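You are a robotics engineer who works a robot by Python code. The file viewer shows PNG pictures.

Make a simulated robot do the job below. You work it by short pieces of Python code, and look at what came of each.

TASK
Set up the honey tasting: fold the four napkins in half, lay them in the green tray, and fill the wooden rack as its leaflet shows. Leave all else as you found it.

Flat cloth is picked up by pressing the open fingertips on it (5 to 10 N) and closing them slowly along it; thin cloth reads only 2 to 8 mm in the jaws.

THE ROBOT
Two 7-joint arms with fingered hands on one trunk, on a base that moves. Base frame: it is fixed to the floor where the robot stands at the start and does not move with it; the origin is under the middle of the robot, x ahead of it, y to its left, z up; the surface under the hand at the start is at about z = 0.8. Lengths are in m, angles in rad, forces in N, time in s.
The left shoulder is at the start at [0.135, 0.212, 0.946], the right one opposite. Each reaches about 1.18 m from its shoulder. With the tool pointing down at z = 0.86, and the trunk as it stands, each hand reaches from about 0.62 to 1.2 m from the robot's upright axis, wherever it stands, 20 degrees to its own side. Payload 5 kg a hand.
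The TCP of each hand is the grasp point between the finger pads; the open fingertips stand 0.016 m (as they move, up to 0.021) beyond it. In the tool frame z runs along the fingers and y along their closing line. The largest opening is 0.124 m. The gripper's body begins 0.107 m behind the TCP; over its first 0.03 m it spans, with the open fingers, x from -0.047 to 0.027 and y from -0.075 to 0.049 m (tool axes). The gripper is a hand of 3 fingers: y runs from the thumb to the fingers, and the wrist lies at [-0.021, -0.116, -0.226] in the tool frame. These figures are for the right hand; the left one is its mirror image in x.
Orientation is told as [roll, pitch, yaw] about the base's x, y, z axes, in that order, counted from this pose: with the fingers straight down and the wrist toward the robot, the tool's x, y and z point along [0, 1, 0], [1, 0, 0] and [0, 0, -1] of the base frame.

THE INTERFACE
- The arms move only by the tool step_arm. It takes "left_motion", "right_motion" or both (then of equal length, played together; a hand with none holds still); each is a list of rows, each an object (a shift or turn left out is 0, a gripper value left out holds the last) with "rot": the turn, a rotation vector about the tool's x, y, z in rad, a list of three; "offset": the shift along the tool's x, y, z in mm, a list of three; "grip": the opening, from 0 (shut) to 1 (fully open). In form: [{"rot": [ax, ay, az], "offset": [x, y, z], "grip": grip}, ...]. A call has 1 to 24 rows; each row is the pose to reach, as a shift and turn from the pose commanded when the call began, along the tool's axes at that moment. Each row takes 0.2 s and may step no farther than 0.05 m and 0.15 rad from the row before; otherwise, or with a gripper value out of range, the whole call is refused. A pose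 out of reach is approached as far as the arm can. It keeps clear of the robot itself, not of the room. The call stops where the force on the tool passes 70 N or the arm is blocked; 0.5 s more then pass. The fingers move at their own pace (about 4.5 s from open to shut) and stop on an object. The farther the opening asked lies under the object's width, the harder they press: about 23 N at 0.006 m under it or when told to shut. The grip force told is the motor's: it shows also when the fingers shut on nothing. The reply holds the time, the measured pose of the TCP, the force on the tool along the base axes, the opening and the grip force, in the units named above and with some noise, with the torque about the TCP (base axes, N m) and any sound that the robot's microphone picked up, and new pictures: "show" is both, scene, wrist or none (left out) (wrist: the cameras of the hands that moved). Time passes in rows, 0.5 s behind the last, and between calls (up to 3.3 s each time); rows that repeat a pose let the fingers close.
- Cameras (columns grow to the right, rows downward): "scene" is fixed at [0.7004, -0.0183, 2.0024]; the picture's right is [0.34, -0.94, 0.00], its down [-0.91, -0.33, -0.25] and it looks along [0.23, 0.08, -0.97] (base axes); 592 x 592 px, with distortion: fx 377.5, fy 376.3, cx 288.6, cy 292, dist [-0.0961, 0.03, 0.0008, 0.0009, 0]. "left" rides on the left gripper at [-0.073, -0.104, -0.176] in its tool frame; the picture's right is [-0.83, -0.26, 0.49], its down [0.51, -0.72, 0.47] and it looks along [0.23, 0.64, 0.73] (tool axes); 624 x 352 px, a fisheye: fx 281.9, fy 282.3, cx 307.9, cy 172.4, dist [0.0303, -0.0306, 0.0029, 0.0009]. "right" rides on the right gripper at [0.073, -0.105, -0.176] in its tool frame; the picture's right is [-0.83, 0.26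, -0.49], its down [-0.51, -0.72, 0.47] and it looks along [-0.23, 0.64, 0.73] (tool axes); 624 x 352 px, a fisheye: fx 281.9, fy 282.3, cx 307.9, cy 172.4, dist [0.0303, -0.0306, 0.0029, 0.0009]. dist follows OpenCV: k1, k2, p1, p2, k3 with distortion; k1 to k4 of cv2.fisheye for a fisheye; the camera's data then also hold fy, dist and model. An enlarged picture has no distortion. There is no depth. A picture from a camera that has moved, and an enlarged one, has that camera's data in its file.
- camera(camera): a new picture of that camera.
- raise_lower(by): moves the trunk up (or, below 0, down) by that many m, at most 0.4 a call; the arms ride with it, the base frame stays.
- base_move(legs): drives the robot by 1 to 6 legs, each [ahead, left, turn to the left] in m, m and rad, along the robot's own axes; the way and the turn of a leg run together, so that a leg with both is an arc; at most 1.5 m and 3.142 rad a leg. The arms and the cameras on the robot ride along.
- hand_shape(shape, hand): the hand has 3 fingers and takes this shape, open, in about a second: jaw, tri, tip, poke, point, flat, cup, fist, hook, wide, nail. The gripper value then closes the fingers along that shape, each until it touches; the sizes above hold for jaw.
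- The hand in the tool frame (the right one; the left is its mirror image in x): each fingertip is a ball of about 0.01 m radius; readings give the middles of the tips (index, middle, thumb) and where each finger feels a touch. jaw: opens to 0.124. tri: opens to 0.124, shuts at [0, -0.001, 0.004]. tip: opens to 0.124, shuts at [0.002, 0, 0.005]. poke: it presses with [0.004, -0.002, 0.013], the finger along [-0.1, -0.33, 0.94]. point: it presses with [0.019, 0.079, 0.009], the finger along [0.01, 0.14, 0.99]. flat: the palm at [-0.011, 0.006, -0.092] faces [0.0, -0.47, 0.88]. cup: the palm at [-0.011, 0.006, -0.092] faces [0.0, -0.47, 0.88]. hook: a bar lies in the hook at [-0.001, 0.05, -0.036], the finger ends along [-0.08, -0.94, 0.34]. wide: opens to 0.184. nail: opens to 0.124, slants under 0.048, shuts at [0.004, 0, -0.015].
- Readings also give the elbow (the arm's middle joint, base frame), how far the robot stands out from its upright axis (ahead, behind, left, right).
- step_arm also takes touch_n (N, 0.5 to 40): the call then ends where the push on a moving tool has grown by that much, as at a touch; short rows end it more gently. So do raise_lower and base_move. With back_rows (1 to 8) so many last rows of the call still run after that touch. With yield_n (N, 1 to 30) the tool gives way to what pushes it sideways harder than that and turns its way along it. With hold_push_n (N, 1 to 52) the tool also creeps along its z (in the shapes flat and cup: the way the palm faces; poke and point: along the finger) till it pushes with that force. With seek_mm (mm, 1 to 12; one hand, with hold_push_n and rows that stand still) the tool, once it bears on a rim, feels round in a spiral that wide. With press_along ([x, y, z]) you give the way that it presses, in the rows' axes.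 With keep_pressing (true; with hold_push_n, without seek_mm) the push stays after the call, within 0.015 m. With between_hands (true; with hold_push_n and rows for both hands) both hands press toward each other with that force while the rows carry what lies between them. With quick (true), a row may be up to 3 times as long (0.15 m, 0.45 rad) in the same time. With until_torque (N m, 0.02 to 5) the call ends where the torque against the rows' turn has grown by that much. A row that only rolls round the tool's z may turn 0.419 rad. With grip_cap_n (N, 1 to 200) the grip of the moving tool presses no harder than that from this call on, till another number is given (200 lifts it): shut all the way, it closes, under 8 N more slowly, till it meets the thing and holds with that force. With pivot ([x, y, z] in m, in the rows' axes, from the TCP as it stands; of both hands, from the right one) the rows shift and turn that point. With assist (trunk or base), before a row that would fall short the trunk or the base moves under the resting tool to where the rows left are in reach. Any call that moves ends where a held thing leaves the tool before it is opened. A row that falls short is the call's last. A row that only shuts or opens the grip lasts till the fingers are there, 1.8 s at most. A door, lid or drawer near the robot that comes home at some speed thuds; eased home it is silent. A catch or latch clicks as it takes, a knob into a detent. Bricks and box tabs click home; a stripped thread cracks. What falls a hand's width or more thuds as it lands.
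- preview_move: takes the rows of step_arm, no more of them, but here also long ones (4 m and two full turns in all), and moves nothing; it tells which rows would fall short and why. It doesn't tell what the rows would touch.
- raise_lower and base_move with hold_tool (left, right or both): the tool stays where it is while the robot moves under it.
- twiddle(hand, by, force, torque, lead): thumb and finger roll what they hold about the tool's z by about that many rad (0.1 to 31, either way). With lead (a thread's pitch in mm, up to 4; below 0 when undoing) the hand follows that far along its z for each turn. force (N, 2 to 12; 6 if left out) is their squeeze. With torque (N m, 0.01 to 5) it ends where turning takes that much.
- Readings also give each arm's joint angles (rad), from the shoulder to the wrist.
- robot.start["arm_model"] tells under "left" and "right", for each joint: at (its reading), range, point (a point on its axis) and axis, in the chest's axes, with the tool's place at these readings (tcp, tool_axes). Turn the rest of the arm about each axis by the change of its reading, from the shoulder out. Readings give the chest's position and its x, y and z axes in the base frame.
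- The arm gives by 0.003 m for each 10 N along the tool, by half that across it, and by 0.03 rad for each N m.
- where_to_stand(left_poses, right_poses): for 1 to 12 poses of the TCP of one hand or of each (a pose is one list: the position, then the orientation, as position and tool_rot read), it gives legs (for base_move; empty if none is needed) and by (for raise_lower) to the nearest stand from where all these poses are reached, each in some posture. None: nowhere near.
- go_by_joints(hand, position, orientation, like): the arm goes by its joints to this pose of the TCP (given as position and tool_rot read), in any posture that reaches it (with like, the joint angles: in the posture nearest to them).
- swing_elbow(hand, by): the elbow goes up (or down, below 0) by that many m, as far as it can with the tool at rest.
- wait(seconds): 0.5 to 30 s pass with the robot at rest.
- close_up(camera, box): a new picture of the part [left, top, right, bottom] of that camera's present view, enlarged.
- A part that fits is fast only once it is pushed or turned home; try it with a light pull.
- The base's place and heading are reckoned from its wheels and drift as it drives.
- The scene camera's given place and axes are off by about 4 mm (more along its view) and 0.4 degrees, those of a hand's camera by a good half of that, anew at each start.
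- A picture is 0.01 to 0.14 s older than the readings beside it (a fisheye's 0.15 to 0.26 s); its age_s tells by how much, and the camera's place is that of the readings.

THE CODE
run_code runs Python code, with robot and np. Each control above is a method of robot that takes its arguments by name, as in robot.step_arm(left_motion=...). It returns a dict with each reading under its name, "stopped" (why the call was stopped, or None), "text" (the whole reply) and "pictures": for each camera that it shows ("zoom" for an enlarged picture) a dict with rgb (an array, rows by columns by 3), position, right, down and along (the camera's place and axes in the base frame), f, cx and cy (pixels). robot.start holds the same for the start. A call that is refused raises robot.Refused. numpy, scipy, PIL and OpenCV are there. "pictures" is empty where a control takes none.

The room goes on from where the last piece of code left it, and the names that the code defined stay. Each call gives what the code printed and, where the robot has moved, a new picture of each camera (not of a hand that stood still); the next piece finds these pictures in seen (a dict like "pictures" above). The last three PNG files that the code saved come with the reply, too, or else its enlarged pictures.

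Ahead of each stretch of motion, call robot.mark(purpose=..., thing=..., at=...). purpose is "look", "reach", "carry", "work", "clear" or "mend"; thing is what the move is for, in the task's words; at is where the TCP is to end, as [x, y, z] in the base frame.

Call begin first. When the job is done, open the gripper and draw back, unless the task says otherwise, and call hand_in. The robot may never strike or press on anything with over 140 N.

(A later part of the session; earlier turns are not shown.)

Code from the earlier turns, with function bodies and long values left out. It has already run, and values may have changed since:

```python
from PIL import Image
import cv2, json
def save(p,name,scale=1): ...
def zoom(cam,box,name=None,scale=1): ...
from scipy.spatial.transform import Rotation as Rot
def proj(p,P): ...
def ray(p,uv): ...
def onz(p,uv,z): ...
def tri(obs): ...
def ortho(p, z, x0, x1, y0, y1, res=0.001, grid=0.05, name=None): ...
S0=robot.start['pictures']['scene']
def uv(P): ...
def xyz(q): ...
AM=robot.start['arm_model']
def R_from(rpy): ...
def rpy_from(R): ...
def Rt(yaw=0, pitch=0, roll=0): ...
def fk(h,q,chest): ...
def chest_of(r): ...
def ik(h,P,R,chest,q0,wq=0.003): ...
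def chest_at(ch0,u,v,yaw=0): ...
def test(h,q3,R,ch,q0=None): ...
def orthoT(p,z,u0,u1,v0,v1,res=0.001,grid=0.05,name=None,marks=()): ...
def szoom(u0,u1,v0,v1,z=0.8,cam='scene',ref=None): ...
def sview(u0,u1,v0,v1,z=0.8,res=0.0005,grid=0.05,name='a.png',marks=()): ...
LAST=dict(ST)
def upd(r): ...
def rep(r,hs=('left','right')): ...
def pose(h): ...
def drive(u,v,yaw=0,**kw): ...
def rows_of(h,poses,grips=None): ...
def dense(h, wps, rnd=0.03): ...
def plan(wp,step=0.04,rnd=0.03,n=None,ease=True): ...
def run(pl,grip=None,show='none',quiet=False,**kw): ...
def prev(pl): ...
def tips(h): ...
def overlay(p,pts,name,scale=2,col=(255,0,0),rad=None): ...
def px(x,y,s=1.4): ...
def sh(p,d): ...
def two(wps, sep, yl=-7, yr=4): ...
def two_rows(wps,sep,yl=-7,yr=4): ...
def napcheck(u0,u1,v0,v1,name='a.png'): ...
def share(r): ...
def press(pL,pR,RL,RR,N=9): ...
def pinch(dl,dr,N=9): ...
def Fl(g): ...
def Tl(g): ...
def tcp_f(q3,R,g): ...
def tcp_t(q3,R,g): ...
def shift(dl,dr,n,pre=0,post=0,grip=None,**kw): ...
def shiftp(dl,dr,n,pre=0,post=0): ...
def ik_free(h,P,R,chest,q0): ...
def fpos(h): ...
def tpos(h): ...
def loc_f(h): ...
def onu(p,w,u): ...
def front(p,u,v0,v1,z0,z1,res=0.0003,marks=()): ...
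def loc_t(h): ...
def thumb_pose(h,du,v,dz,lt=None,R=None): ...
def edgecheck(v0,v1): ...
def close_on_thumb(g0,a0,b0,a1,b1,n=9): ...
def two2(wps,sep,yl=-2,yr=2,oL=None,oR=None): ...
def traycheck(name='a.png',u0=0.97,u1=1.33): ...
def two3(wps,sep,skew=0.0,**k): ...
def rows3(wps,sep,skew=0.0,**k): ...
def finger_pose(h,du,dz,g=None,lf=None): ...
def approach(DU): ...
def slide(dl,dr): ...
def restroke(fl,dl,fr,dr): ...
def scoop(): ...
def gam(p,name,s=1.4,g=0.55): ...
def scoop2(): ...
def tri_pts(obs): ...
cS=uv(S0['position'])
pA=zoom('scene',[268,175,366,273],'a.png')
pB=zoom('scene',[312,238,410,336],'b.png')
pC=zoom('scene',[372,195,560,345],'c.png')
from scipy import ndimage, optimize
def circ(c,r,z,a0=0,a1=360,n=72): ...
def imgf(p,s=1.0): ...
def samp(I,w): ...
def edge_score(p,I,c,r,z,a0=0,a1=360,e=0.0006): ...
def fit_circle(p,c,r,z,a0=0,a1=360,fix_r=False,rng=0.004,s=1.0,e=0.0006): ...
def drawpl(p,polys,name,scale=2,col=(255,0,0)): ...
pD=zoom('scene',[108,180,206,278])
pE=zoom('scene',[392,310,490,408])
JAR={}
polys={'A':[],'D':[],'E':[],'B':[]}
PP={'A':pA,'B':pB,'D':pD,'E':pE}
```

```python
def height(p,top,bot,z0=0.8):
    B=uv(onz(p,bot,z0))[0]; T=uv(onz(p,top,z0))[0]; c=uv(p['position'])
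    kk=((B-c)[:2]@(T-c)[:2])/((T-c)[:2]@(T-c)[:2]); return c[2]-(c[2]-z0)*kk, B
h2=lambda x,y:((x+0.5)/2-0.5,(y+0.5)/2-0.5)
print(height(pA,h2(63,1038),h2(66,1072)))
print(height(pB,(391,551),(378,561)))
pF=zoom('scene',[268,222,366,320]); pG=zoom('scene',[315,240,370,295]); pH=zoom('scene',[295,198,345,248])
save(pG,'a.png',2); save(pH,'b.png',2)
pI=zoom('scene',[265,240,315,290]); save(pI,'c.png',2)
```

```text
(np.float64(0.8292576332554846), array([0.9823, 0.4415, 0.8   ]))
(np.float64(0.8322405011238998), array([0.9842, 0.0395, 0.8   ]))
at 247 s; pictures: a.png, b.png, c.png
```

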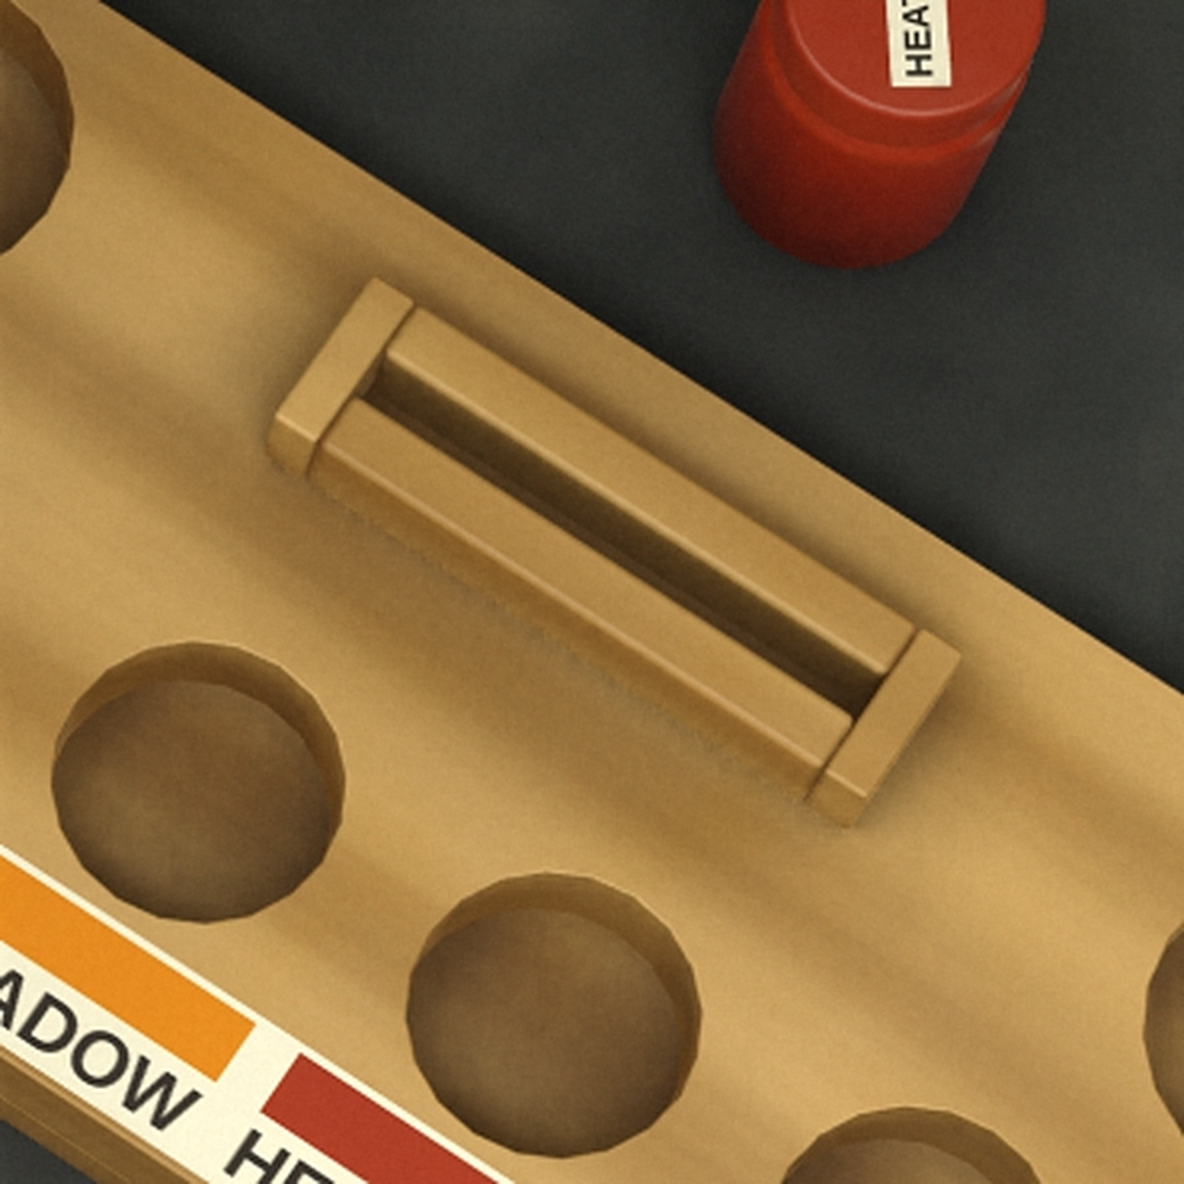

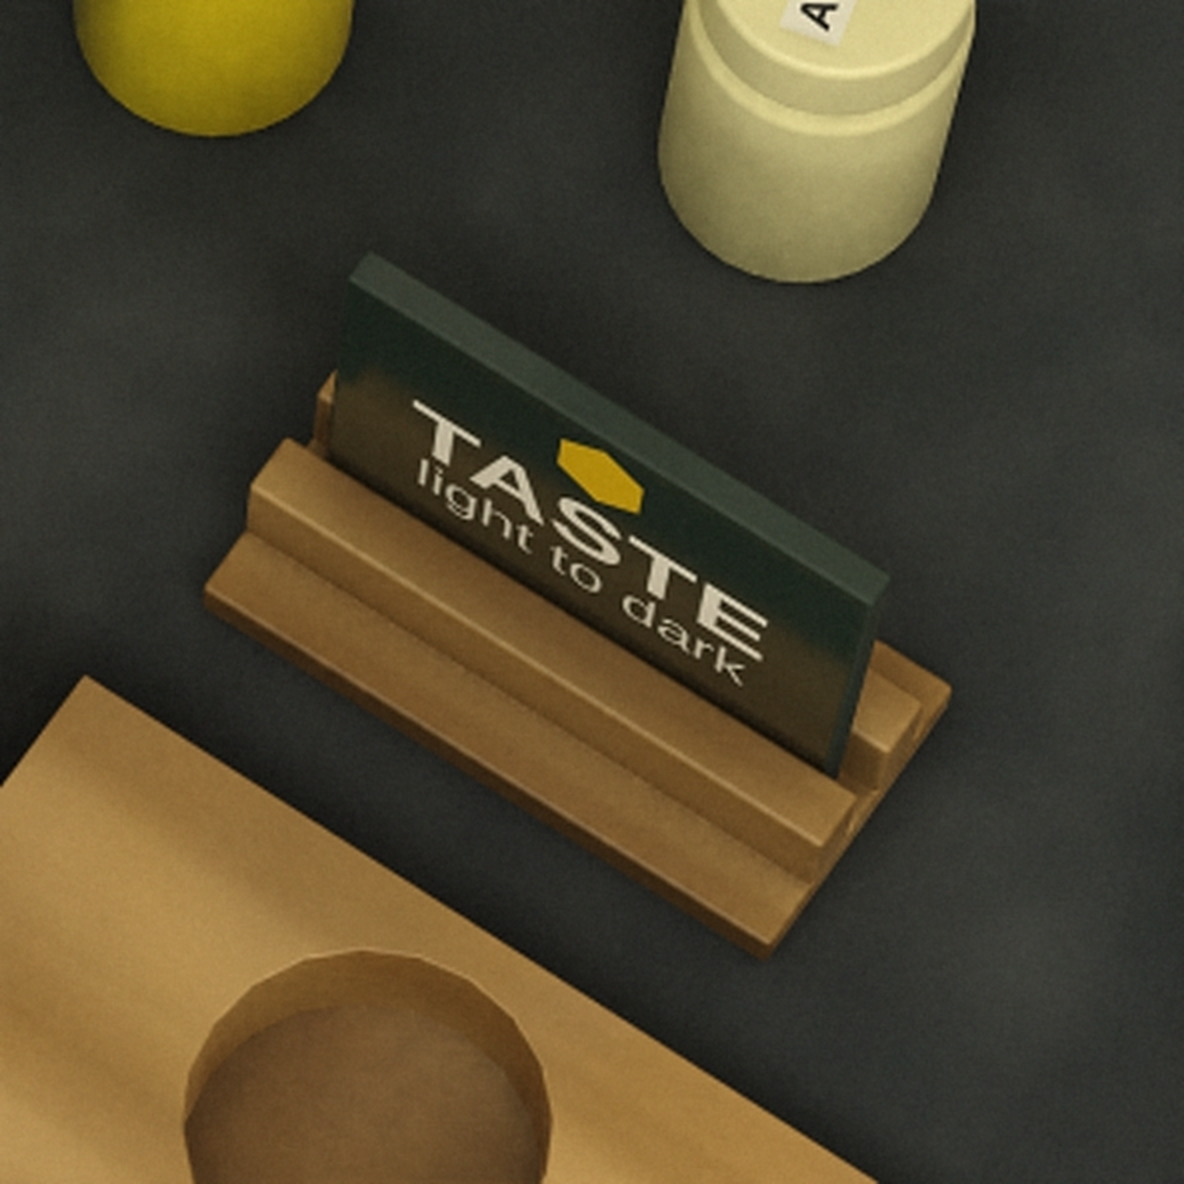

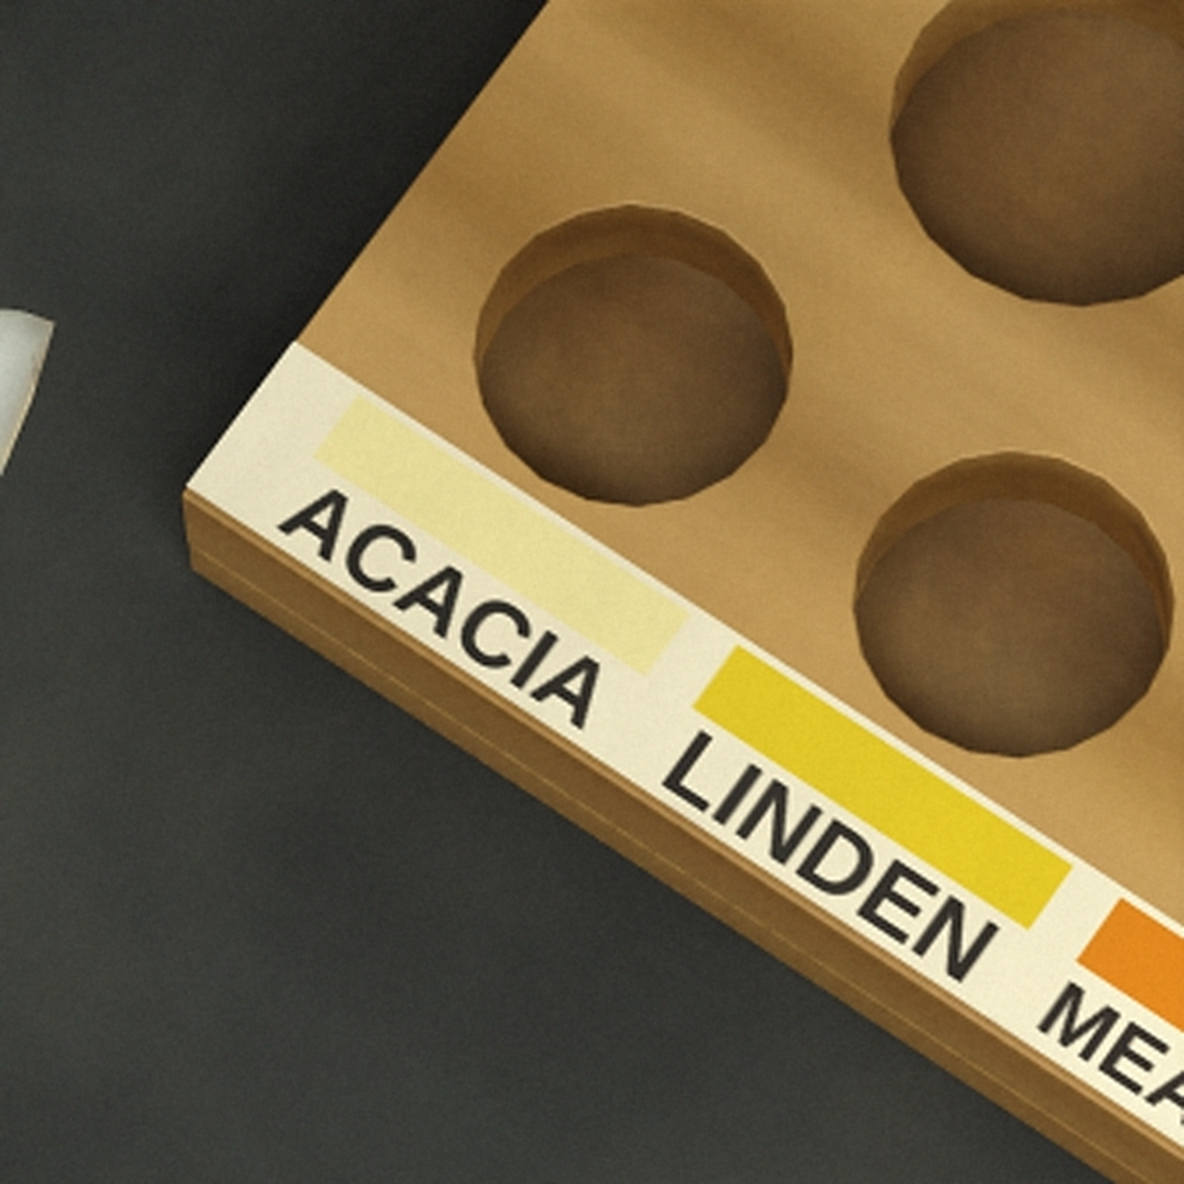

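```python
print('rack top',height(pI,h2(184,492),h2(191,568)), 'floor',height(pI,h2(189,545),h2(191,568)))
ZR=0.830
HOLE={}
for i,(k,v) in enumerate([('A',0.402),('A',0.338),('B',0.274),('B',0.21),('B',0.146),('B',0.082)]):
    p=pF if k=='A' else PP[k]
    x,s=fit_circle(p,(1.035,v),0.022,ZR,rng=0.005); HOLE[i]=x; print(i,np.round(x,4),round(s,2))
for nm,p,v in[('L',pF,0.371),('R',pB,0.114)]:
    x,s=fit_circle(p,(1.097,v),0.026,ZR,rng=0.005); HOLE[nm]=x; print(nm,np.round(x,4),round(s,2))
hs,B=height(pG,h2(868,798),h2(850,828),ZR); print('slot top',hs,B)
print(height(pG,h2(274,416),h2(267,445),ZR), height(pG,h2(321,443),h2(308,478),ZR))
for z in (0.842,0.845):
    print(z,'slot corners',np.round(uv(onz(pG,[h2(358,396),h2(387,355),h2(884,677),h2(853,720)],z)),4))
# card
for z in (0.865,0.87):
    print(z,'card top',np.round(uv(onz(pH,[h2(350,277),h2(371,252),h2(889,578),h2(870,604)],z)),4))
print('holder base', np.round(uv(onz(pH,[h2(204,606),h2(765,960)],0.8)),4))
print(height(pH,h2(768,945),h2(765,960)))
print(height(pH,h2(822,846),h2(815,878),0.805))
print('holder top',np.round(uv(onz(pH,[h2(250,487),h2(288,437),h2(855,797),h2(822,846),h2(886,752),h2(920,706)],0.818)),4))
drawpl(pB,[circ(x,x[2],ZR) for x in HOLE.values()],'a.png');drawpl(pF,[circ(x,x[2],ZR) for x in HOLE.values()],'b.png');
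```

```text
rack top (np.float64(0.8329422995410407), array([0.9812, 0.4408, 0.8   ])) floor (np.float64(0.8101414656394448), array([0.9812, 0.4408, 0.8   ]))
0 [1.0345 0.4018 0.0222] 4.0
1 [1.0347 0.3377 0.0221] 4.12
2 [1.035  0.2735 0.0221] 4.11
3 [1.0352 0.2095 0.0221] 4.23
4 [1.0354 0.1454 0.0221] 4.31
5 [1.0356 0.0814 0.0221] 4.23
L [1.0976 0.3699 0.0261] 3.78
R [1.0985 0.1136 0.0261] 4.0
slot top 0.8458989254005187 [1.0855 0.1883 0.83  ]
(np.float64(0.8431931737505449), array([1.0859, 0.2944, 0.83  ])) (np.float64(0.8465602162677437), array([1.0851, 0.2863, 0.83  ]))
0.842 slot corners [[1.0962 0.2861 0.842 ]
 [1.1043 0.2861 0.842 ]
 [1.1043 0.1966 0.842 ]
 [1.0959 0.1968 0.842 ]]
0.845 slot corners [[1.0952 0.2858 0.845 ]
 [1.1032 0.2858 0.845 ]
 [1.1032 0.1965 0.845 ]
 [1.0948 0.1967 0.845 ]]
0.865 card top [[1.1896 0.4373 0.865 ]
 [1.1945 0.4371 0.865 ]
 [1.1948 0.3495 0.865 ]
 [1.1899 0.3495 0.865 ]]
0.87 card top [[1.1874 0.4361 0.87  ]
 [1.1923 0.4359 0.87  ]
 [1.1925 0.3487 0.87  ]
 [1.1877 0.3487 0.87  ]]
holder base [[1.1623 0.4406 0.8   ]
 [1.163  0.3415 0.8   ]]
(np.float64(0.8056062097638239), array([1.163 , 0.3415, 0.8   ]))
(np.float64(0.8166385224593069), array([1.1759, 0.3419, 0.805 ]))
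holder top [[1.1745 0.4416 0.818 ]
 [1.1842 0.4416 0.818 ]
 [1.1844 0.3422 0.818 ]
 [1.1753 0.3419 0.818 ]
 [1.1929 0.3424 0.818 ]
 [1.2017 0.3423 0.818 ]]
at 247 s; pictures: a.png, b.png
```

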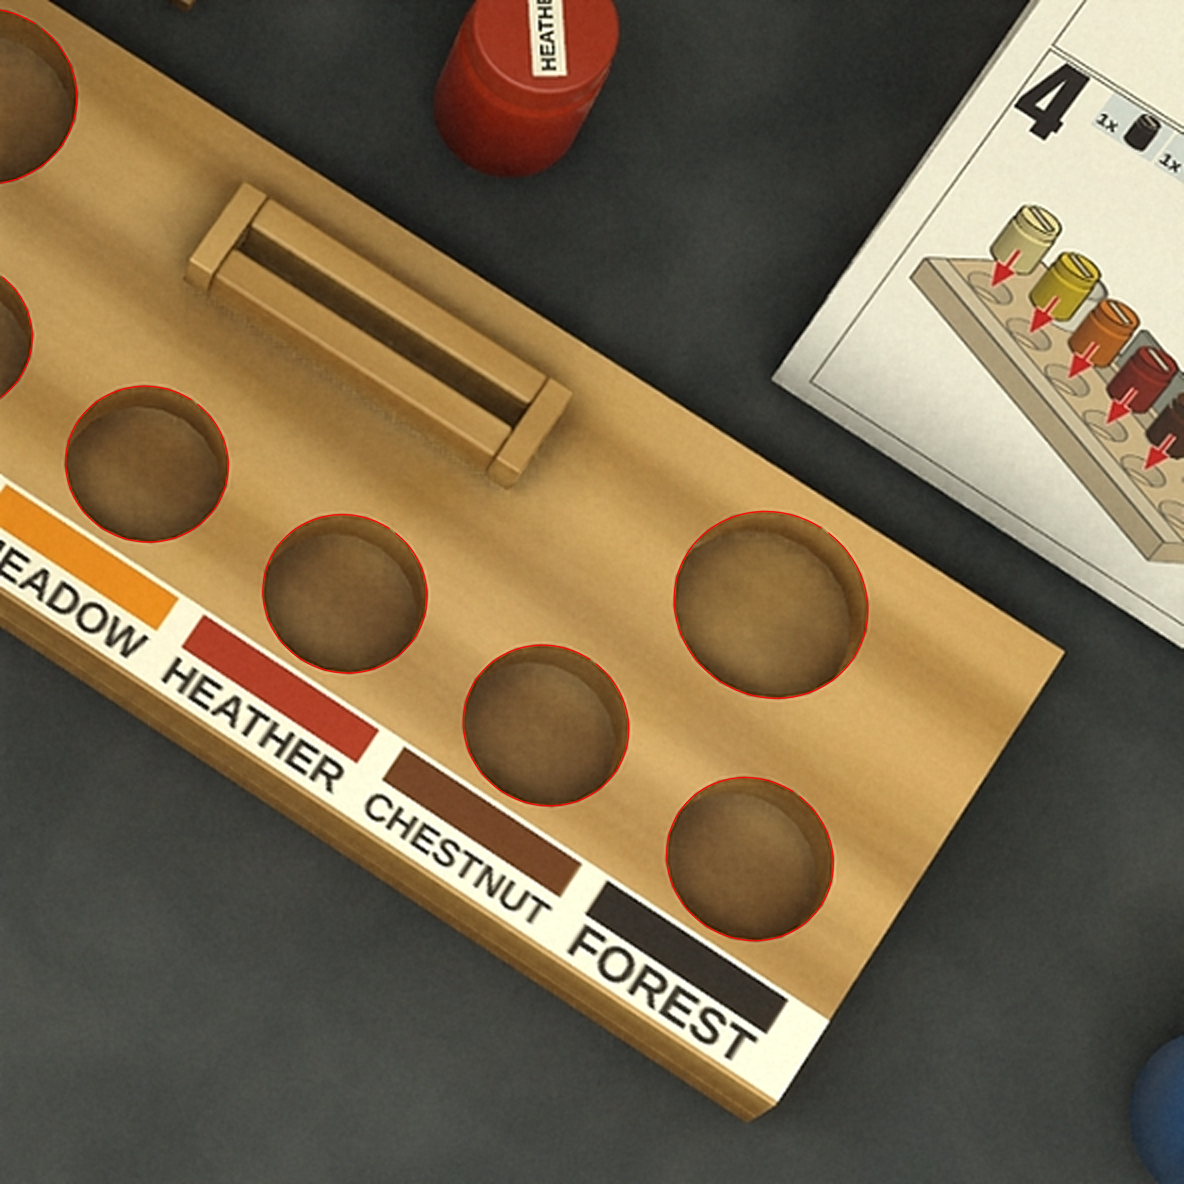

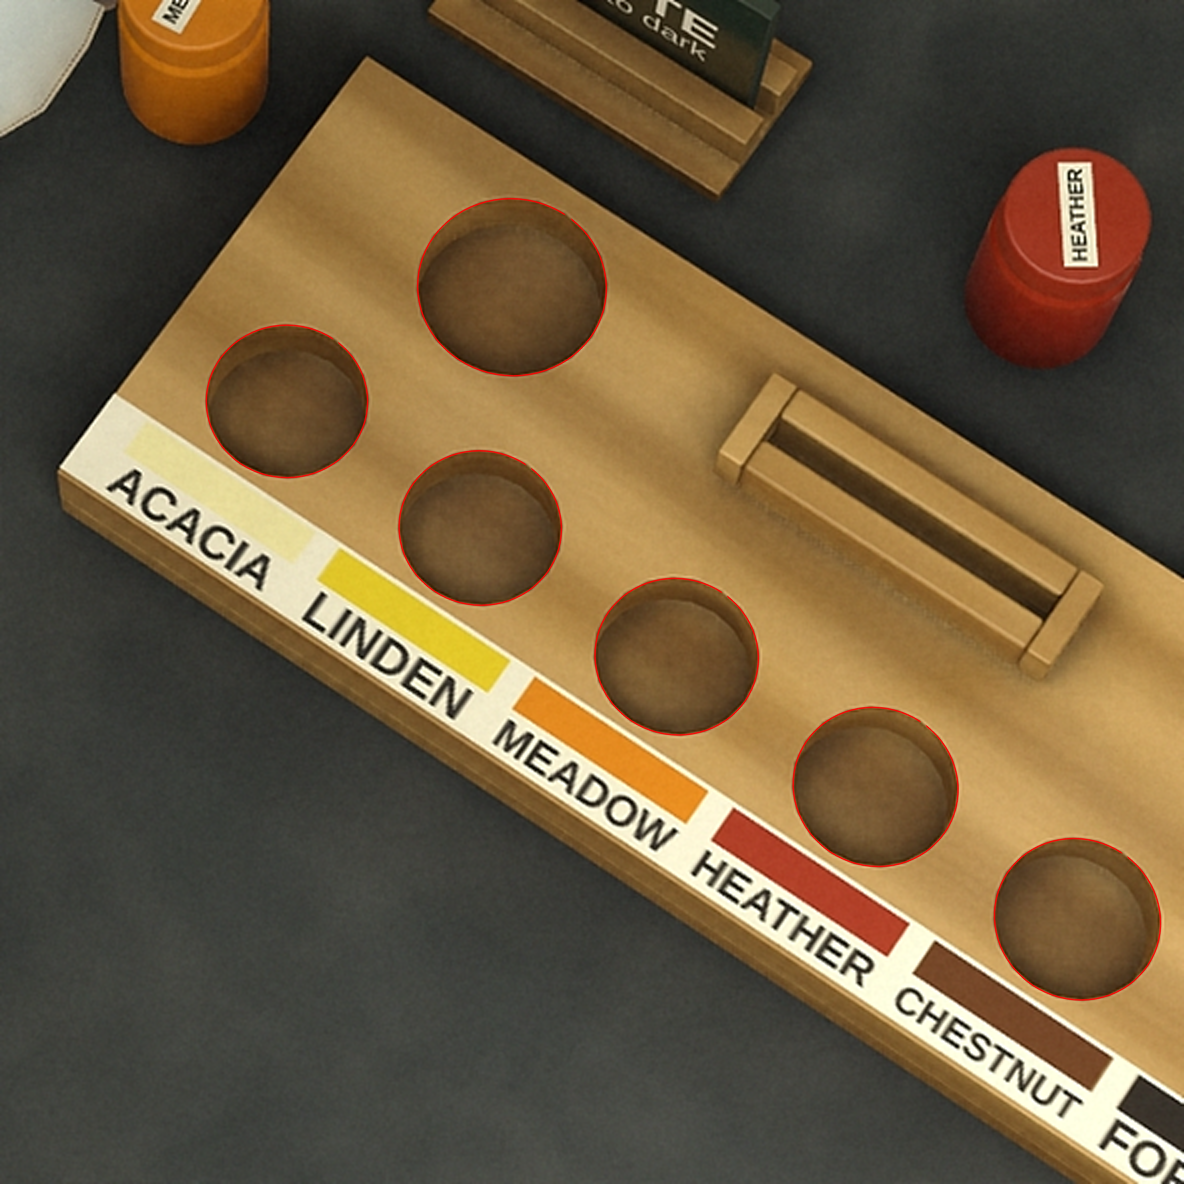

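```python
ZR=0.832
for k in HOLE:
    x=HOLE[k]; kk=(cS[2]-ZR)/(cS[2]-0.830); HOLE[k]=np.r_[cS[:2]+(x[:2]-cS[:2])*kk,x[2]*kk]
print({k:np.round(x,4) for k,x in HOLE.items()})
OBJ={}
for nm in JAR:
    xt,xb,zz=JAR[nm]
    if nm=='blue': OBJ[nm]=xb[:2]; continue
    zt=0.866 if nm=='white' else 0.862; z0=0.865 if nm=='white' else 0.86
    OBJ[nm]=cS[:2]+(xt[:2]-cS[:2])*(cS[2]-zt)/(cS[2]-z0)
print({k:np.round(x,4) for k,x in OBJ.items()})
LAB={}
for nm,p,a,b in [('linden',pA,(421,135),(461,224)),('acacia',pA,(737,301),(772,212)),('meadow',pA,(170,599),(223,510)),('heather',pA,(1076,836),(1069,732)),('forest',pD,(560,414),(538,511)),('chestnut',pE,(899,977),(786,933))]:
    A,B=uv(onz(p,[h2(*a),h2(*b)],0.862)); ang=np.degrees(np.arctan2(*(B-A)[[1,0]])); LAB[nm]=(-90-ang+180)%360-180
print(LAB)
print('leaflet foot',np.round(uv(onz(pC,[(13,299),(343,513)],0.8)),3))
for z in(1.0,1.03,1.06): print(z,np.round(uv(onz(pC,[(163,87),(577,338)],z)),3))
print('floor corner',uv(onz(S0,[(133,130),(0,215)],0.0)))
print(np.round(AM['left']['range'],2),np.round(AM['right']['range'],2)); print({k:v for k,v in LAST.items() if 'stand' in k or 'chest' in k})
```

```text
{0: array([1.0339, 0.4014, 0.0221]), 1: array([1.0341, 0.3374, 0.0221]), 2: array([1.0344, 0.2733, 0.0221]), 3: array([1.0346, 0.2094, 0.0221]), 4: array([1.0348, 0.1455, 0.0221]), 5: array([1.035 , 0.0815, 0.0221]), 'L': array([1.0969, 0.3696, 0.0261]), 'R': array([1.0978, 0.1137, 0.026 ])}
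{'linden': array([1.2431, 0.4945]), 'acacia': array([1.2737, 0.4088]), 'meadow': array([1.1093, 0.4853]), 'heather': array([1.1908, 0.2503]), 'chestnut': array([ 0.9667, -0.2665]), 'forest': array([0.8695, 0.854 ]), 'white': array([0.7495, 0.8528]), 'blue': array([ 1.0561, -0.0631])}
{'linden': np.float64(33.500366136446274), 'acacia': np.float64(-103.96979916137303), 'meadow': np.float64(-96.33486091007651), 'heather': np.float64(-125.97668197722618), 'forest': np.float64(61.762906361101415), 'chestnut': np.float64(166.50877375365934)}
leaflet foot [[ 1.164  0.145  0.8  ]
 [ 1.161 -0.275  0.8  ]]
1.0 [[ 1.357  0.143  1.   ]
 [ 1.353 -0.305  1.   ]]
1.03 [[ 1.337  0.143  1.03 ]
 [ 1.333 -0.291  1.03 ]]
1.06 [[ 1.317  0.144  1.06 ]
 [ 1.313 -0.276  1.06 ]]
floor corner [[1.4067 1.8885 0.    ]
 [0.4854 2.1895 0.    ]]
[[-1.15  2.97]
 [-0.4   2.57]
 [-2.57  2.57]
 [ 0.03  2.51]
 [-2.86  2.86]
 [-2.01  2.01]
 [-3.    3.  ]] [[-1.15  2.97]
 [-0.4   2.57]
 [-2.57  2.57]
 [ 0.03  2.51]
 [-2.86  2.86]
 [-2.01  2.01]
 [-3.    3.  ]]
{'stands out': [1.02, 0.29, 0.45, 0.39], 'chest position': [0.4712, 0.6064, 1.1596], 'chest axes': [[0.8106, -0.2149, -0.5448], [0.2563, 0.9666, 0.0], [0.5266, -0.1396, 0.8386]]}
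at 247 s; pictures: none, as the robot has not moved
```

```python
x,y,th=LAST['robot x, y, heading']; Rz=Rot.from_euler('z',-th).as_matrix(); cp,cRm=chest_of(LAST)
CH0=(Rz@(cp-np.array([x,y,0])),Rz@cRm); print(CH0[0])
QN={'left':np.array([1.5,0.55,-0.76,1.8,0.55,-1.6,0.8]),'right':np.array([1.5,0.55,-0.76,1.8,0.55,-1.6,0.8])}
def t2(h,p,yaw,ch,pitch=0,q0=None):
    q=QN[h] if q0 is None else q0
    q,e,er=ik(h,xyz(p),Rt(yaw,pitch),ch,q); _,_,pts=fk(h,q,ch)
    lo,hi=np.array(AM[h]['range']).T
    return q,e,np.min(np.minimum(q-lo,hi-q)),uv(pts[3])
jobs=[('right','card',(1.189,0.393),0),('right','slot',(1.099,0.241),0),
('left','white',OBJ['white'],10),('left','L',HOLE['L'],-20),('right','blue',OBJ['blue'],10),('right','R',HOLE['R'],15),
('left','acacia',OBJ['acacia'],45),('left','0',HOLE[0],-59),('left','linden',OBJ['linden'],-30),('left','1',HOLE[1],3),('left','meadow',OBJ['meadow'],45),('left','2',HOLE[2],-51),
('right','heather',OBJ['heather'],95),('right','3',HOLE[3],-31),('right','chestnut',OBJ['chestnut'],10),('right','4',HOLE[4],-3),('right','chestnut',OBJ['chestnut'],-124),('right','4',HOLE[4],43),
('left','forest',OBJ['forest'],-62),('left','5',HOLE[5],0)]
for st in [(0.2,0.3),(0.27,0.3)]:
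    ch=chest_at(CH0,*st); print('stand',st)
    for h,nm,p,yaw in jobs:
        o=[t2(h,[p[0],p[1],z],yaw,ch) for z in (0.862,0.96)]
        print('%5s %9s yaw %4d'%(h,nm,yaw),' | '.join('e%.3f m%.2f q%s el%s'%(a[1],a[2],np.round(a[0],1),np.round(a[3],2)) for a in o))
```

```text
[0.0683 0.0004 1.1596]
stand (0.2, 0.3)
right      card yaw    0 e0.000 m0.44 q[ 1.8  0.  -0.9  1.   0.4 -1.4  0.7] el[0.74 0.1  0.99] | e0.000 m0.43 q[ 1.9  0.  -0.9  1.   0.5 -1.5  0.7] el[0.75 0.1  1.04]
right      slot yaw    0 e0.000 m0.48 q[ 1.6  0.4 -0.8  1.5  0.5 -1.5  0.7] el[ 0.68 -0.06  0.93] | e0.000 m0.36 q[ 1.7  0.4 -0.8  1.5  0.6 -1.6  0.7] el[ 0.71 -0.06  0.97]
 left     white yaw   10 e0.000 m0.27 q[ 0.6  0.7  0.6  2.2  0.8 -1.7  0.1] el[0.31 0.82 0.79] | e0.000 m0.06 q[ 0.8  0.7  0.6  2.2  0.8 -1.9  0.2] el[0.38 0.85 0.82]
 left         L yaw  -20 e0.000 m0.63 q[ 1.6  0.4 -0.8  1.5  0.7 -1.4  0.4] el[0.67 0.69 0.93] | e0.000 m0.49 q[ 1.7  0.4 -0.8  1.5  0.8 -1.5  0.4] el[0.7  0.68 0.97]
right      blue yaw   10 e0.000 m0.69 q[ 1.4  0.8 -0.6  1.6  0.9 -1.3  0.3] el[ 0.55 -0.25  0.94] | e0.000 m0.53 q[ 1.5  0.8 -0.5  1.6  1.  -1.5  0.2] el[ 0.58 -0.25  0.98]
right         R yaw   15 e0.000 m0.64 q[ 1.5  0.6 -0.7  1.5  0.8 -1.4  0.3] el[ 0.64 -0.15  0.93] | e0.000 m0.50 q[ 1.6  0.6 -0.7  1.6  0.8 -1.5  0.3] el[ 0.66 -0.15  0.97]
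 left    acacia yaw   45 e0.000 m0.39 q[ 1.9 -0.  -0.9  0.5  0.3 -1.4  1.2] el[0.76 0.48 1.07] | e0.000 m0.39 q[ 2.  -0.  -0.9  0.5  0.3 -1.5  1.1] el[0.76 0.48 1.12]
 left         0 yaw  -59 e0.000 m0.57 q[ 1.5  0.5 -0.6  1.5  1.2 -1.4 -0.4] el[0.64 0.72 0.91] | e0.000 m0.44 q[ 1.6  0.5 -0.6  1.5  1.2 -1.6 -0.3] el[0.67 0.71 0.95]
 left    linden yaw  -30 e0.000 m0.71 q[ 1.8  0.3 -0.6  0.8  0.9 -1.2 -0.3] el[0.72 0.64 1.  ] | e0.000 m0.68 q[ 1.9  0.3 -0.6  0.8  0.9 -1.3 -0.3] el[0.74 0.64 1.05]
 left         1 yaw    3 e0.000 m0.35 q[ 1.5  0.4 -0.8  1.7  0.5 -1.7  0.9] el[0.67 0.67 0.91] | e0.000 m0.23 q[ 1.7  0.4 -0.8  1.7  0.5 -1.8  0.9] el[0.7  0.66 0.96]
 left    meadow yaw   45 e0.000 m0.15 q[ 1.6  0.4 -0.8  1.4  0.3 -1.9  1.3] el[0.68 0.67 0.93] | e0.000 m0.04 q[ 1.7  0.4 -0.8  1.5  0.3 -2.   1.2] el[0.71 0.67 0.98]
 left         2 yaw  -51 e0.000 m0.63 q[ 1.6  0.3 -0.8  1.5  1.  -1.4 -0.1] el[0.68 0.65 0.91] | e0.000 m0.50 q[ 1.7  0.3 -0.7  1.5  1.  -1.5 -0. ] el[0.7  0.64 0.96]
right   heather yaw   95 e0.010 m0.13 q[ 2.  -0.  -0.4  0.2  1.1 -1.6 -1.6] el[0.76 0.11 1.12] | e0.009 m0.13 q[ 2.1 -0.  -0.4  0.2  1.1 -1.6 -1.5] el[0.76 0.11 1.17]
right         3 yaw  -31 e0.000 m0.10 q[ 1.5  0.4 -0.8  1.7  0.3 -1.9  1.2] el[ 0.67 -0.06  0.9 ] | e0.000 m0.00 q[ 1.7  0.4 -0.8  1.7  0.4 -2.   1.2] el[ 0.7  -0.07  0.97]
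right  chestnut yaw   10 e0.000 m0.76 q[ 1.1  1.1 -0.2  1.6  1.2 -1.2 -0. ] el[ 0.43 -0.33  0.96] | e0.000 m0.58 q[ 1.2  1.1 -0.2  1.6  1.2 -1.4 -0. ] el[ 0.46 -0.33  0.99]
right         4 yaw   -3 e0.000 m0.43 q[ 1.5  0.6 -0.8  1.8  0.6 -1.6  0.8] el[ 0.63 -0.15  0.91] | e0.000 m0.29 q[ 1.6  0.6 -0.7  1.8  0.6 -1.7  0.8] el[ 0.66 -0.14  0.96]
right  chestnut yaw -124 e0.000 m0.00 q[ 2.1  1.  -1.6  1.3  1.2 -2.   2.5] el[ 0.59 -0.28  1.13] | e0.000 m0.00 q[ 2.4  0.9 -1.9  1.3  1.3 -2.   2.4] el[ 0.59 -0.28  1.21]
right         4 yaw   43 e0.000 m0.63 q[ 1.5  0.6 -0.6  1.6  1.1 -1.4 -0.1] el[ 0.62 -0.16  0.91] | e0.000 m0.48 q[ 1.6  0.6 -0.6  1.6  1.1 -1.5 -0.1] el[ 0.65 -0.16  0.95]
 left    forest yaw  -62 e0.000 m0.21 q[ 1.   0.9  0.1  1.5  1.4 -1.8 -1. ] el[0.45 0.88 0.89] | e0.000 m0.09 q[ 1.2  0.9  0.1  1.5  1.5 -1.9 -0.9] el[0.48 0.89 0.93]
 left         5 yaw    0 e0.000 m0.36 q[ 1.6 -0.  -1.   1.4  0.3 -1.6  1. ] el[0.71 0.46 0.94] | e0.000 m0.26 q[ 1.8 -0.1 -0.9  1.4  0.4 -1.7  1. ] el[0.73 0.46 0.99]
stand (0.27, 0.3)
right      card yaw    0 e0.000 m0.49 q[ 1.7  0.1 -0.9  1.3  0.4 -1.5  0.8] el[0.79 0.06 0.95] | e0.000 m0.38 q[ 1.8  0.1 -0.9  1.3  0.5 -1.6  0.8] el[0.81 0.07 1.  ]
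right      slot yaw    0 e0.000 m0.39 q[ 1.5  0.4 -0.8  1.8  0.5 -1.6  0.8] el[ 0.73 -0.09  0.91] | e0.000 m0.26 q[ 1.6  0.4 -0.8  1.8  0.6 -1.8  0.8] el[ 0.76 -0.08  0.95]
 left     white yaw   10 e0.000 m0.18 q[ 0.5  0.6  0.8  2.3  0.8 -1.8  0. ] el[0.35 0.79 0.76] | e0.000 m0.00 q[ 0.6  0.7  0.8  2.3  0.9 -2.   0.1] el[0.4  0.84 0.81]
 left         L yaw  -20 e0.000 m0.56 q[ 1.5  0.5 -0.8  1.7  0.7 -1.5  0.5] el[0.71 0.72 0.91] | e0.000 m0.42 q[ 1.6  0.5 -0.7  1.7  0.8 -1.6  0.5] el[0.74 0.71 0.95]
right      blue yaw   10 e0.000 m0.69 q[ 1.3  1.  -0.5  1.8  0.9 -1.3  0.4] el[ 0.57 -0.29  0.95] | e0.000 m0.51 q[ 1.4  0.9 -0.5  1.8  1.  -1.5  0.3] el[ 0.6  -0.28  0.97]
right         R yaw   15 e0.000 m0.59 q[ 1.4  0.7 -0.7  1.8  0.8 -1.4  0.4] el[ 0.67 -0.19  0.92] | e0.000 m0.44 q[ 1.6  0.7 -0.7  1.8  0.9 -1.6  0.4] el[ 0.7  -0.18  0.96]
 left    acacia yaw   45 e0.000 m0.33 q[ 1.8  0.2 -0.9  1.   0.2 -1.7  1.3] el[0.8  0.56 0.99] | e0.000 m0.23 q[ 1.9  0.2 -0.8  1.   0.3 -1.8  1.2] el[0.82 0.56 1.04]
 left         0 yaw  -59 e0.000 m0.57 q[ 1.4  0.6 -0.6  1.8  1.2 -1.4 -0.3] el[0.68 0.76 0.9 ] | e0.000 m0.42 q[ 1.5  0.5 -0.6  1.8  1.2 -1.6 -0.2] el[0.71 0.75 0.93]
 left    linden yaw  -30 e0.000 m0.72 q[ 1.6  0.4 -0.7  1.2  0.9 -1.3 -0.1] el[0.75 0.7  0.96] | e0.000 m0.60 q[ 1.7  0.4 -0.6  1.2  1.  -1.4 -0.1] el[0.77 0.7  1.  ]
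 left         1 yaw    3 e0.000 m0.25 q[ 1.5  0.4 -0.9  1.9  0.5 -1.8  1. ] el[0.71 0.69 0.89] | e0.000 m0.12 q[ 1.6  0.4 -0.8  1.9  0.6 -1.9  0.9] el[0.75 0.68 0.94]
 left    meadow yaw   45 e0.000 m0.03 q[ 1.5  0.4 -0.8  1.7  0.3 -2.   1.3] el[0.72 0.7  0.9 ] | e0.000 m0.00 q[ 1.8  0.6 -1.   1.7  0.6 -2.   1.5] el[0.76 0.74 1.02]
 left         2 yaw  -51 e0.000 m0.60 q[ 1.5  0.4 -0.8  1.8  1.  -1.4  0.1] el[0.72 0.69 0.9 ] | e0.000 m0.46 q[ 1.6  0.4 -0.8  1.8  1.  -1.5  0.1] el[0.76 0.67 0.94]
right   heather yaw   95 e0.000 m0.32 q[ 1.7  0.2 -0.5  0.8  1.2 -1.7 -1.2] el[0.8  0.03 0.99] | e0.000 m0.23 q[ 1.8  0.2 -0.5  0.8  1.2 -1.8 -1.2] el[0.82 0.03 1.03]
right         3 yaw  -31 e0.000 m0.00 q[ 1.5  0.4 -0.9  1.9  0.3 -2.   1.3] el[ 0.72 -0.09  0.89] | e0.000 m0.00 q[ 1.8  0.5 -1.1  1.9  0.7 -2.   1.5] el[ 0.76 -0.13  1.03]
right  chestnut yaw   10 e0.000 m0.56 q[ 0.8  0.9  0.2  1.8  1.  -1.4 -0.1] el[ 0.46 -0.3   0.89] | e0.000 m0.41 q[ 1.   1.   0.2  1.8  1.1 -1.6 -0.1] el[ 0.5  -0.31  0.93]
right         4 yaw   -3 e0.000 m0.35 q[ 1.4  0.7 -0.7  2.   0.6 -1.7  0.9] el[ 0.66 -0.18  0.9 ] | e0.000 m0.20 q[ 1.5  0.6 -0.7  2.   0.7 -1.8  0.8] el[ 0.7  -0.17  0.94]
right  chestnut yaw -124 e0.000 m0.00 q[ 2.1  1.1 -1.7  1.6  1.2 -2.   2.6] el[ 0.61 -0.32  1.14] | e0.000 m0.00 q[ 2.5  1.1 -2.   1.6  1.4 -2.   2.5] el[ 0.6  -0.32  1.23]
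right         4 yaw   43 e0.000 m0.62 q[ 1.4  0.7 -0.6  1.8  1.1 -1.4  0. ] el[ 0.65 -0.2   0.91] | e0.000 m0.46 q[ 1.5  0.7 -0.6  1.9  1.1 -1.5  0. ] el[ 0.69 -0.19  0.94]
 left    forest yaw  -62 e0.000 m0.09 q[ 0.9  0.8  0.4  1.7  1.4 -1.9 -1. ] el[0.48 0.86 0.85] | e0.000 m0.00 q[ 1.   0.9  0.3  1.7  1.5 -2.  -0.8] el[0.51 0.89 0.89]
 left         5 yaw    0 e0.000 m0.24 q[ 1.6 -0.  -1.   1.6  0.3 -1.8  1.1] el[0.77 0.48 0.91] | e0.000 m0.13 q[ 1.7 -0.  -1.   1.6  0.4 -1.9  1. ] el[0.8  0.47 0.97]
at 247 s; pictures: none, as the robot has not moved
```

```python
ch=chest_at(CH0,0.2,0.3)
for yaw in (-20,-5,10,25,40):
    print(yaw,[ (np.round(a[2],2),np.round(a[0],1),np.round(a[3],2)) for a in [t2('left',[0.7495,0.853,z],yaw,ch) for z in (0.86,0.95)]])
bu,bv=uv([*LAST['robot x, y, heading'][:2],0])[:2]; du,dv=bu-0.19,bv-0.30
plA=plan({'left':[([1.03,0.88,0.96],Rt(0,15)),([0.745+du,0.845+dv,0.945],Rt(15,0))],
          'right':[([1.165,0.65,0.955],Rt(1,16)),([1.178+du,0.39+dv,0.955],Rt(0,0))]},step=0.04)
print(len(plA['left'])); r=prev(plA); print({k:v for k,v in r.items() if k not in('text','pictures')})
```

```text
-20 [(np.float64(0.23), array([ 0.6,  0.7,  0.6,  2. ,  1.1, -1.8, -0.4]), array([0.33, 0.83, 0.79])), (np.float64(0.06), array([ 0.8,  0.7,  0.6,  2. ,  1.1, -1.9, -0.3]), array([0.39, 0.85, 0.82]))]
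-5 [(np.float64(0.27), array([ 0.6,  0.7,  0.6,  2.1,  0.9, -1.7, -0.1]), array([0.31, 0.82, 0.79])), (np.float64(0.09), array([ 0.8,  0.7,  0.6,  2.1,  1. , -1.9, -0.1]), array([0.38, 0.85, 0.82]))]
10 [(np.float64(0.28), array([ 0.6,  0.7,  0.6,  2.2,  0.8, -1.7,  0.1]), array([0.31, 0.82, 0.78])), (np.float64(0.08), array([ 0.7,  0.7,  0.6,  2.2,  0.8, -1.9,  0.2]), array([0.37, 0.85, 0.82]))]
25 [(np.float64(0.23), array([ 0.6,  0.7,  0.5,  2.2,  0.6, -1.8,  0.4]), array([0.31, 0.83, 0.79])), (np.float64(0.04), array([ 0.7,  0.8,  0.5,  2.2,  0.7, -2. ,  0.4]), array([0.37, 0.85, 0.82]))]
40 [(np.float64(0.14), array([ 0.6,  0.7,  0.4,  2.2,  0.4, -1.9,  0.6]), array([0.32, 0.83, 0.79])), (np.float64(0.0), array([ 0.7,  0.8,  0.4,  2.3,  0.6, -2. ,  0.7]), array([0.36, 0.88, 0.85]))]
17
every row is in reach
left fingertips at the last pose, as now bent (base frame): [[1.11, 0.994, 0.939], [1.111, 1.018, 0.939], [1.052, 1.002, 0.941]]
right fingertips at the last pose, as now bent (base frame): [[1.411, 0.451, 0.95], [1.406, 0.428, 0.95], [1.353, 0.459, 0.952]]
{'stopped': None, 'every row is in reach': '', 'left fingertips at the last pose, as now bent (base frame)': [[1.11, 0.994, 0.939], [1.111, 1.018, 0.939], [1.052, 1.002, 0.941]], 'right fingertips at the last pose, as now bent (base frame)': [[1.411, 0.451, 0.95], [1.406, 0.428, 0.95], [1.353, 0.459, 0.952]]}
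at 247 s; pictures: scene
```

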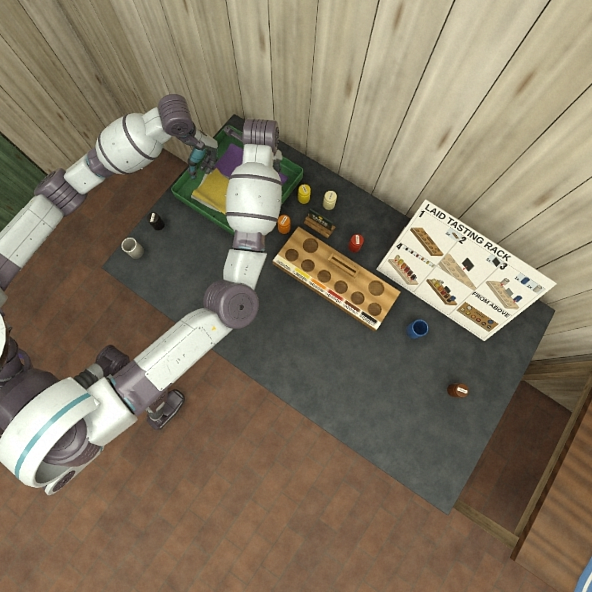

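```python
plA=plan({'left':[([1.03,0.88,0.96],Rt(0,15)),([0.745+du,0.845+dv,0.945],Rt(3,-3))],
          'right':[([1.165,0.65,0.955],Rt(1,16)),([1.178+du,0.39+dv,0.955],Rt(0,0))]},step=0.04)
robot.mark(purpose='reach',thing='TASTE card and white cup',at=[float(a) for a in plA['right'][-1][0]])
r=run(plA,grip={'left':0.58,'right':0.25})
if not r['stopped']:
    robot.mark(purpose='reach',thing='TASTE card and white cup',at=[float(a) for a in xyz([1.178,0.39,0.955])])
    r=drive(0.19,0.30); rep(r)
```

```text
t 250.7 stopped None
left uvz [0.7803 1.2521 0.9441] rpy [-0.1 -3.1  3.3] F [-0.1, -0.4, 0.3] open 0.0693 gf 0.1 elbow [0.24 1.37 1.29] q [ 1.17  1.95 -0.79  2.19  1.32 -0.65  0.66]
right uvz [1.2147 0.7981 0.9549] rpy [0.  0.2 0.2] F [0.0, -0.3, 0.3] open 0.0299 gf 0.0 elbow [0.78 0.5  1.04] q [ 1.87  0.05 -0.9   1.03  0.53 -1.46  0.71]
{"left joints allow a turn about the tool's z of": [2.443, -1.396], "right joints allow a turn about the tool's z of": [1.047, -1.396]}
base [0.1838 0.2969 0.    ] 0.12137172115651962
t 255.2 stopped None
left uvz [0.7458 0.8377 0.9448] rpy [ 0.  -3.1  3. ] F [0.2, -0.3, -0.1] open 0.0693 gf 0.0 elbow [0.21 0.96 1.29] q [ 1.17  1.95 -0.79  2.19  1.31 -0.65  0.66]
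right uvz [1.1784 0.3823 0.9549] rpy [ 0.   0.2 -0.1] F [-0.1, -0.4, 0.2] open 0.0299 gf 0.1 elbow [0.74 0.09 1.04] q [ 1.87  0.05 -0.9   1.03  0.53 -1.46  0.71]
at 255 s; pictures: scene, right, left
```

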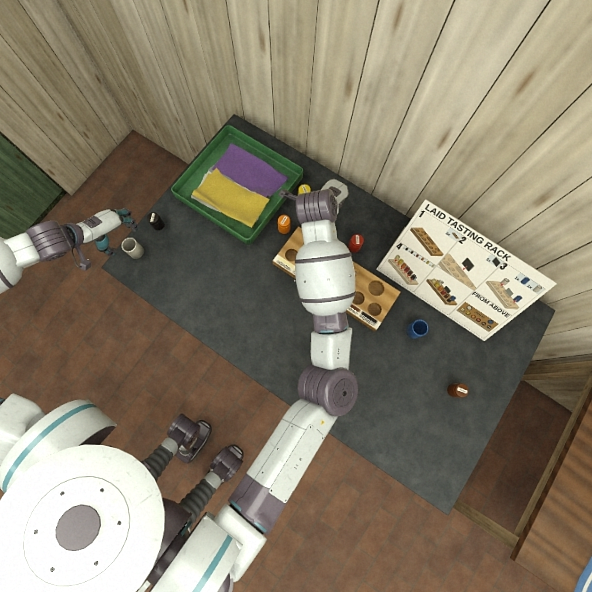

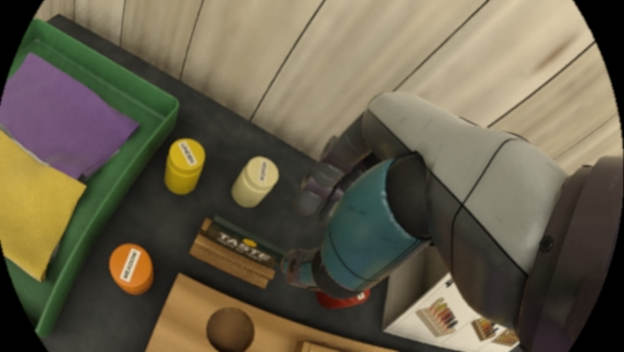

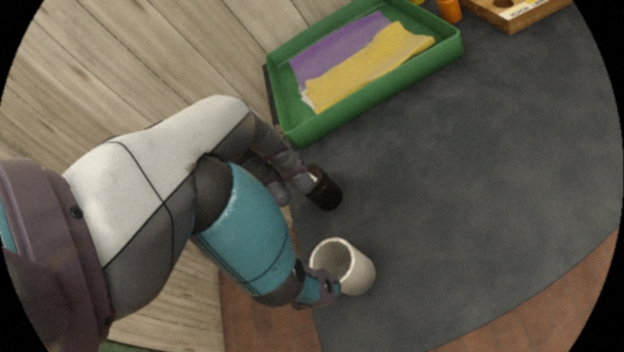

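```python
from scipy.optimize import least_squares
def adj(p,x):
    q=dict(p); Rm=Rot.from_rotvec(xyz(x[3:6])).as_matrix()
    q['position']=np.array(p['position'])+xyz(x[:3])
    for k in('right','down','along'): q[k]=Rm@np.array(p[k])
    return q
def seg(a,b,n=None):
    a=np.array(a,float);b=np.array(b,float); n=n or max(int(np.linalg.norm(b-a)/0.002),4)
    return a+(b-a)*np.linspace(0.06,0.94,n)[:,None]
def find_edges(p,I,Q,rng,mask=None,thr=0.5):
    w=proj(p,xyz(Q)); t=np.gradient(w,axis=0); t/=np.linalg.norm(t,axis=1,keepdims=True)+1e-9; nrm=np.stack([-t[:,1],t[:,0]],-1)
    H,W=I.shape[:2]; front=(xyz(Q)-p['position'])@p['along']>0.02
    ok=front&(w[:,0]>rng+3)&(w[:,0]<W-rng-4)&(w[:,1]>rng+3)&(w[:,1]<H-rng-4)
    if mask is not None: ok&=mask(p,w)
    s=np.arange(-rng-1.5,rng+1.51,0.5); prof=0
    for dt in(-2,-1,0,1,2):
        pts=w[:,None,:]+s[None,:,None]*nrm[:,None,:]+dt*t[:,None,:]
        prof=prof+samp(I,pts.reshape(-1,2)).reshape(len(w),len(s),3)/5
    g=np.linalg.norm(prof[:,4:]-prof[:,:-4],axis=2); sm=s[2:-2]
    k=np.argmax(g*np.exp(-0.5*(sm/(rng*1.2))**2),axis=1); ok&=(k>0)&(k<len(sm)-1); k=np.clip(k,1,len(sm)-2); i=np.arange(len(w))
    y0,y1,y2=g[i,k-1],g[i,k],g[i,k+1]; d=np.clip(0.5*(y0-y2)/(y0-2*y1+y2-1e-9),-1,1)
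    off=sm[k]+0.5*d; ok&=y1>thr
    return ok,w+off[:,None]*nrm,nrm
def efit(views,x0,sig,rngs=(10,6,4,3),verbose=True):
    # views: list of (picture, fn(x)->(camera, [polylines]), mask)
    x=np.array(x0,float); x0=x.copy(); sig=np.array(sig,float); Is=[imgf(v[0],1.0) for v in views]
    for rng in rngs:
        obs=[]
        for (p,fn,mask),I in zip(views,Is):
            c,Qs=fn(x); obs.append([find_edges(c,I,Q,rng,mask) for Q in Qs])
        def res(y):
            xx=x0+y*sig; out=[]
            for (p,fn,mask),ob in zip(views,obs):
                c,Qs=fn(xx)
                for Q,(ok,w,n) in zip(Qs,ob):
                    if ok.any(): out.append(((proj(c,xyz(Q[ok]))-w[ok])*n[ok]).sum(1))
            return np.r_[np.concatenate(out),y*1.5]
        o=least_squares(res,(x-x0)/sig,loss='soft_l1',f_scale=max(rng/8,0.4)); x=x0+o.x*sig
    e=o.fun[:-len(x)]
    if verbose: print('n',len(e),'median px %.2f'%np.median(np.abs(e)),'inl %.2f'%np.mean(np.abs(e)<1))
    return x
def jar_feats(c,cam,z0=0.8,foot=True):
    az=np.degrees(np.arctan2(cam[1]-c[1],cam[0]-c[0]))
    f=[circ(c,0.0198,z0+0.062,n=48)]
    if foot: f.append(circ(c,0.0209,z0,az-70,az+70,n=20))
    return f
def cup_feats(c,cam,z0=0.8,foot=True):
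    az=np.degrees(np.arctan2(cam[1]-c[1],cam[0]-c[0]))
    f=[circ(c,0.0251,z0+0.066,n=60)]
    if foot: f.append(circ(c,0.025,z0,az-70,az+70,n=24))
    return f
def hole_feats(ks): return [circ(HOLE[k],HOLE[k][2],ZR,n=48) for k in ks]
RC=uv(np.r_[onz(pA,[h2(63,1038),h2(366,627)],ZR),onz(pB,[h2(1064,652),h2(778,1103)],ZR)]); print(np.round(RC,4))
zr=zoom('right',[95,115,335,352],'a.png',2); zl=zoom('left',[250,130,450,330],'b.png',2)
print(zr['rgb'].shape,zr['f'],zr.keys())
```

```text
[[0.9818 0.4406 0.832 ]
 [1.1305 0.4416 0.832 ]
 [1.1317 0.0421 0.832 ]
 [0.9837 0.041  0.832 ]]
(624, 624, 3) 495.3 dict_keys(['position', 'right', 'down', 'along', 'f', 'cx', 'cy', 'age_s', 'rgb'])
at 255 s; pictures: a.png, b.png
```

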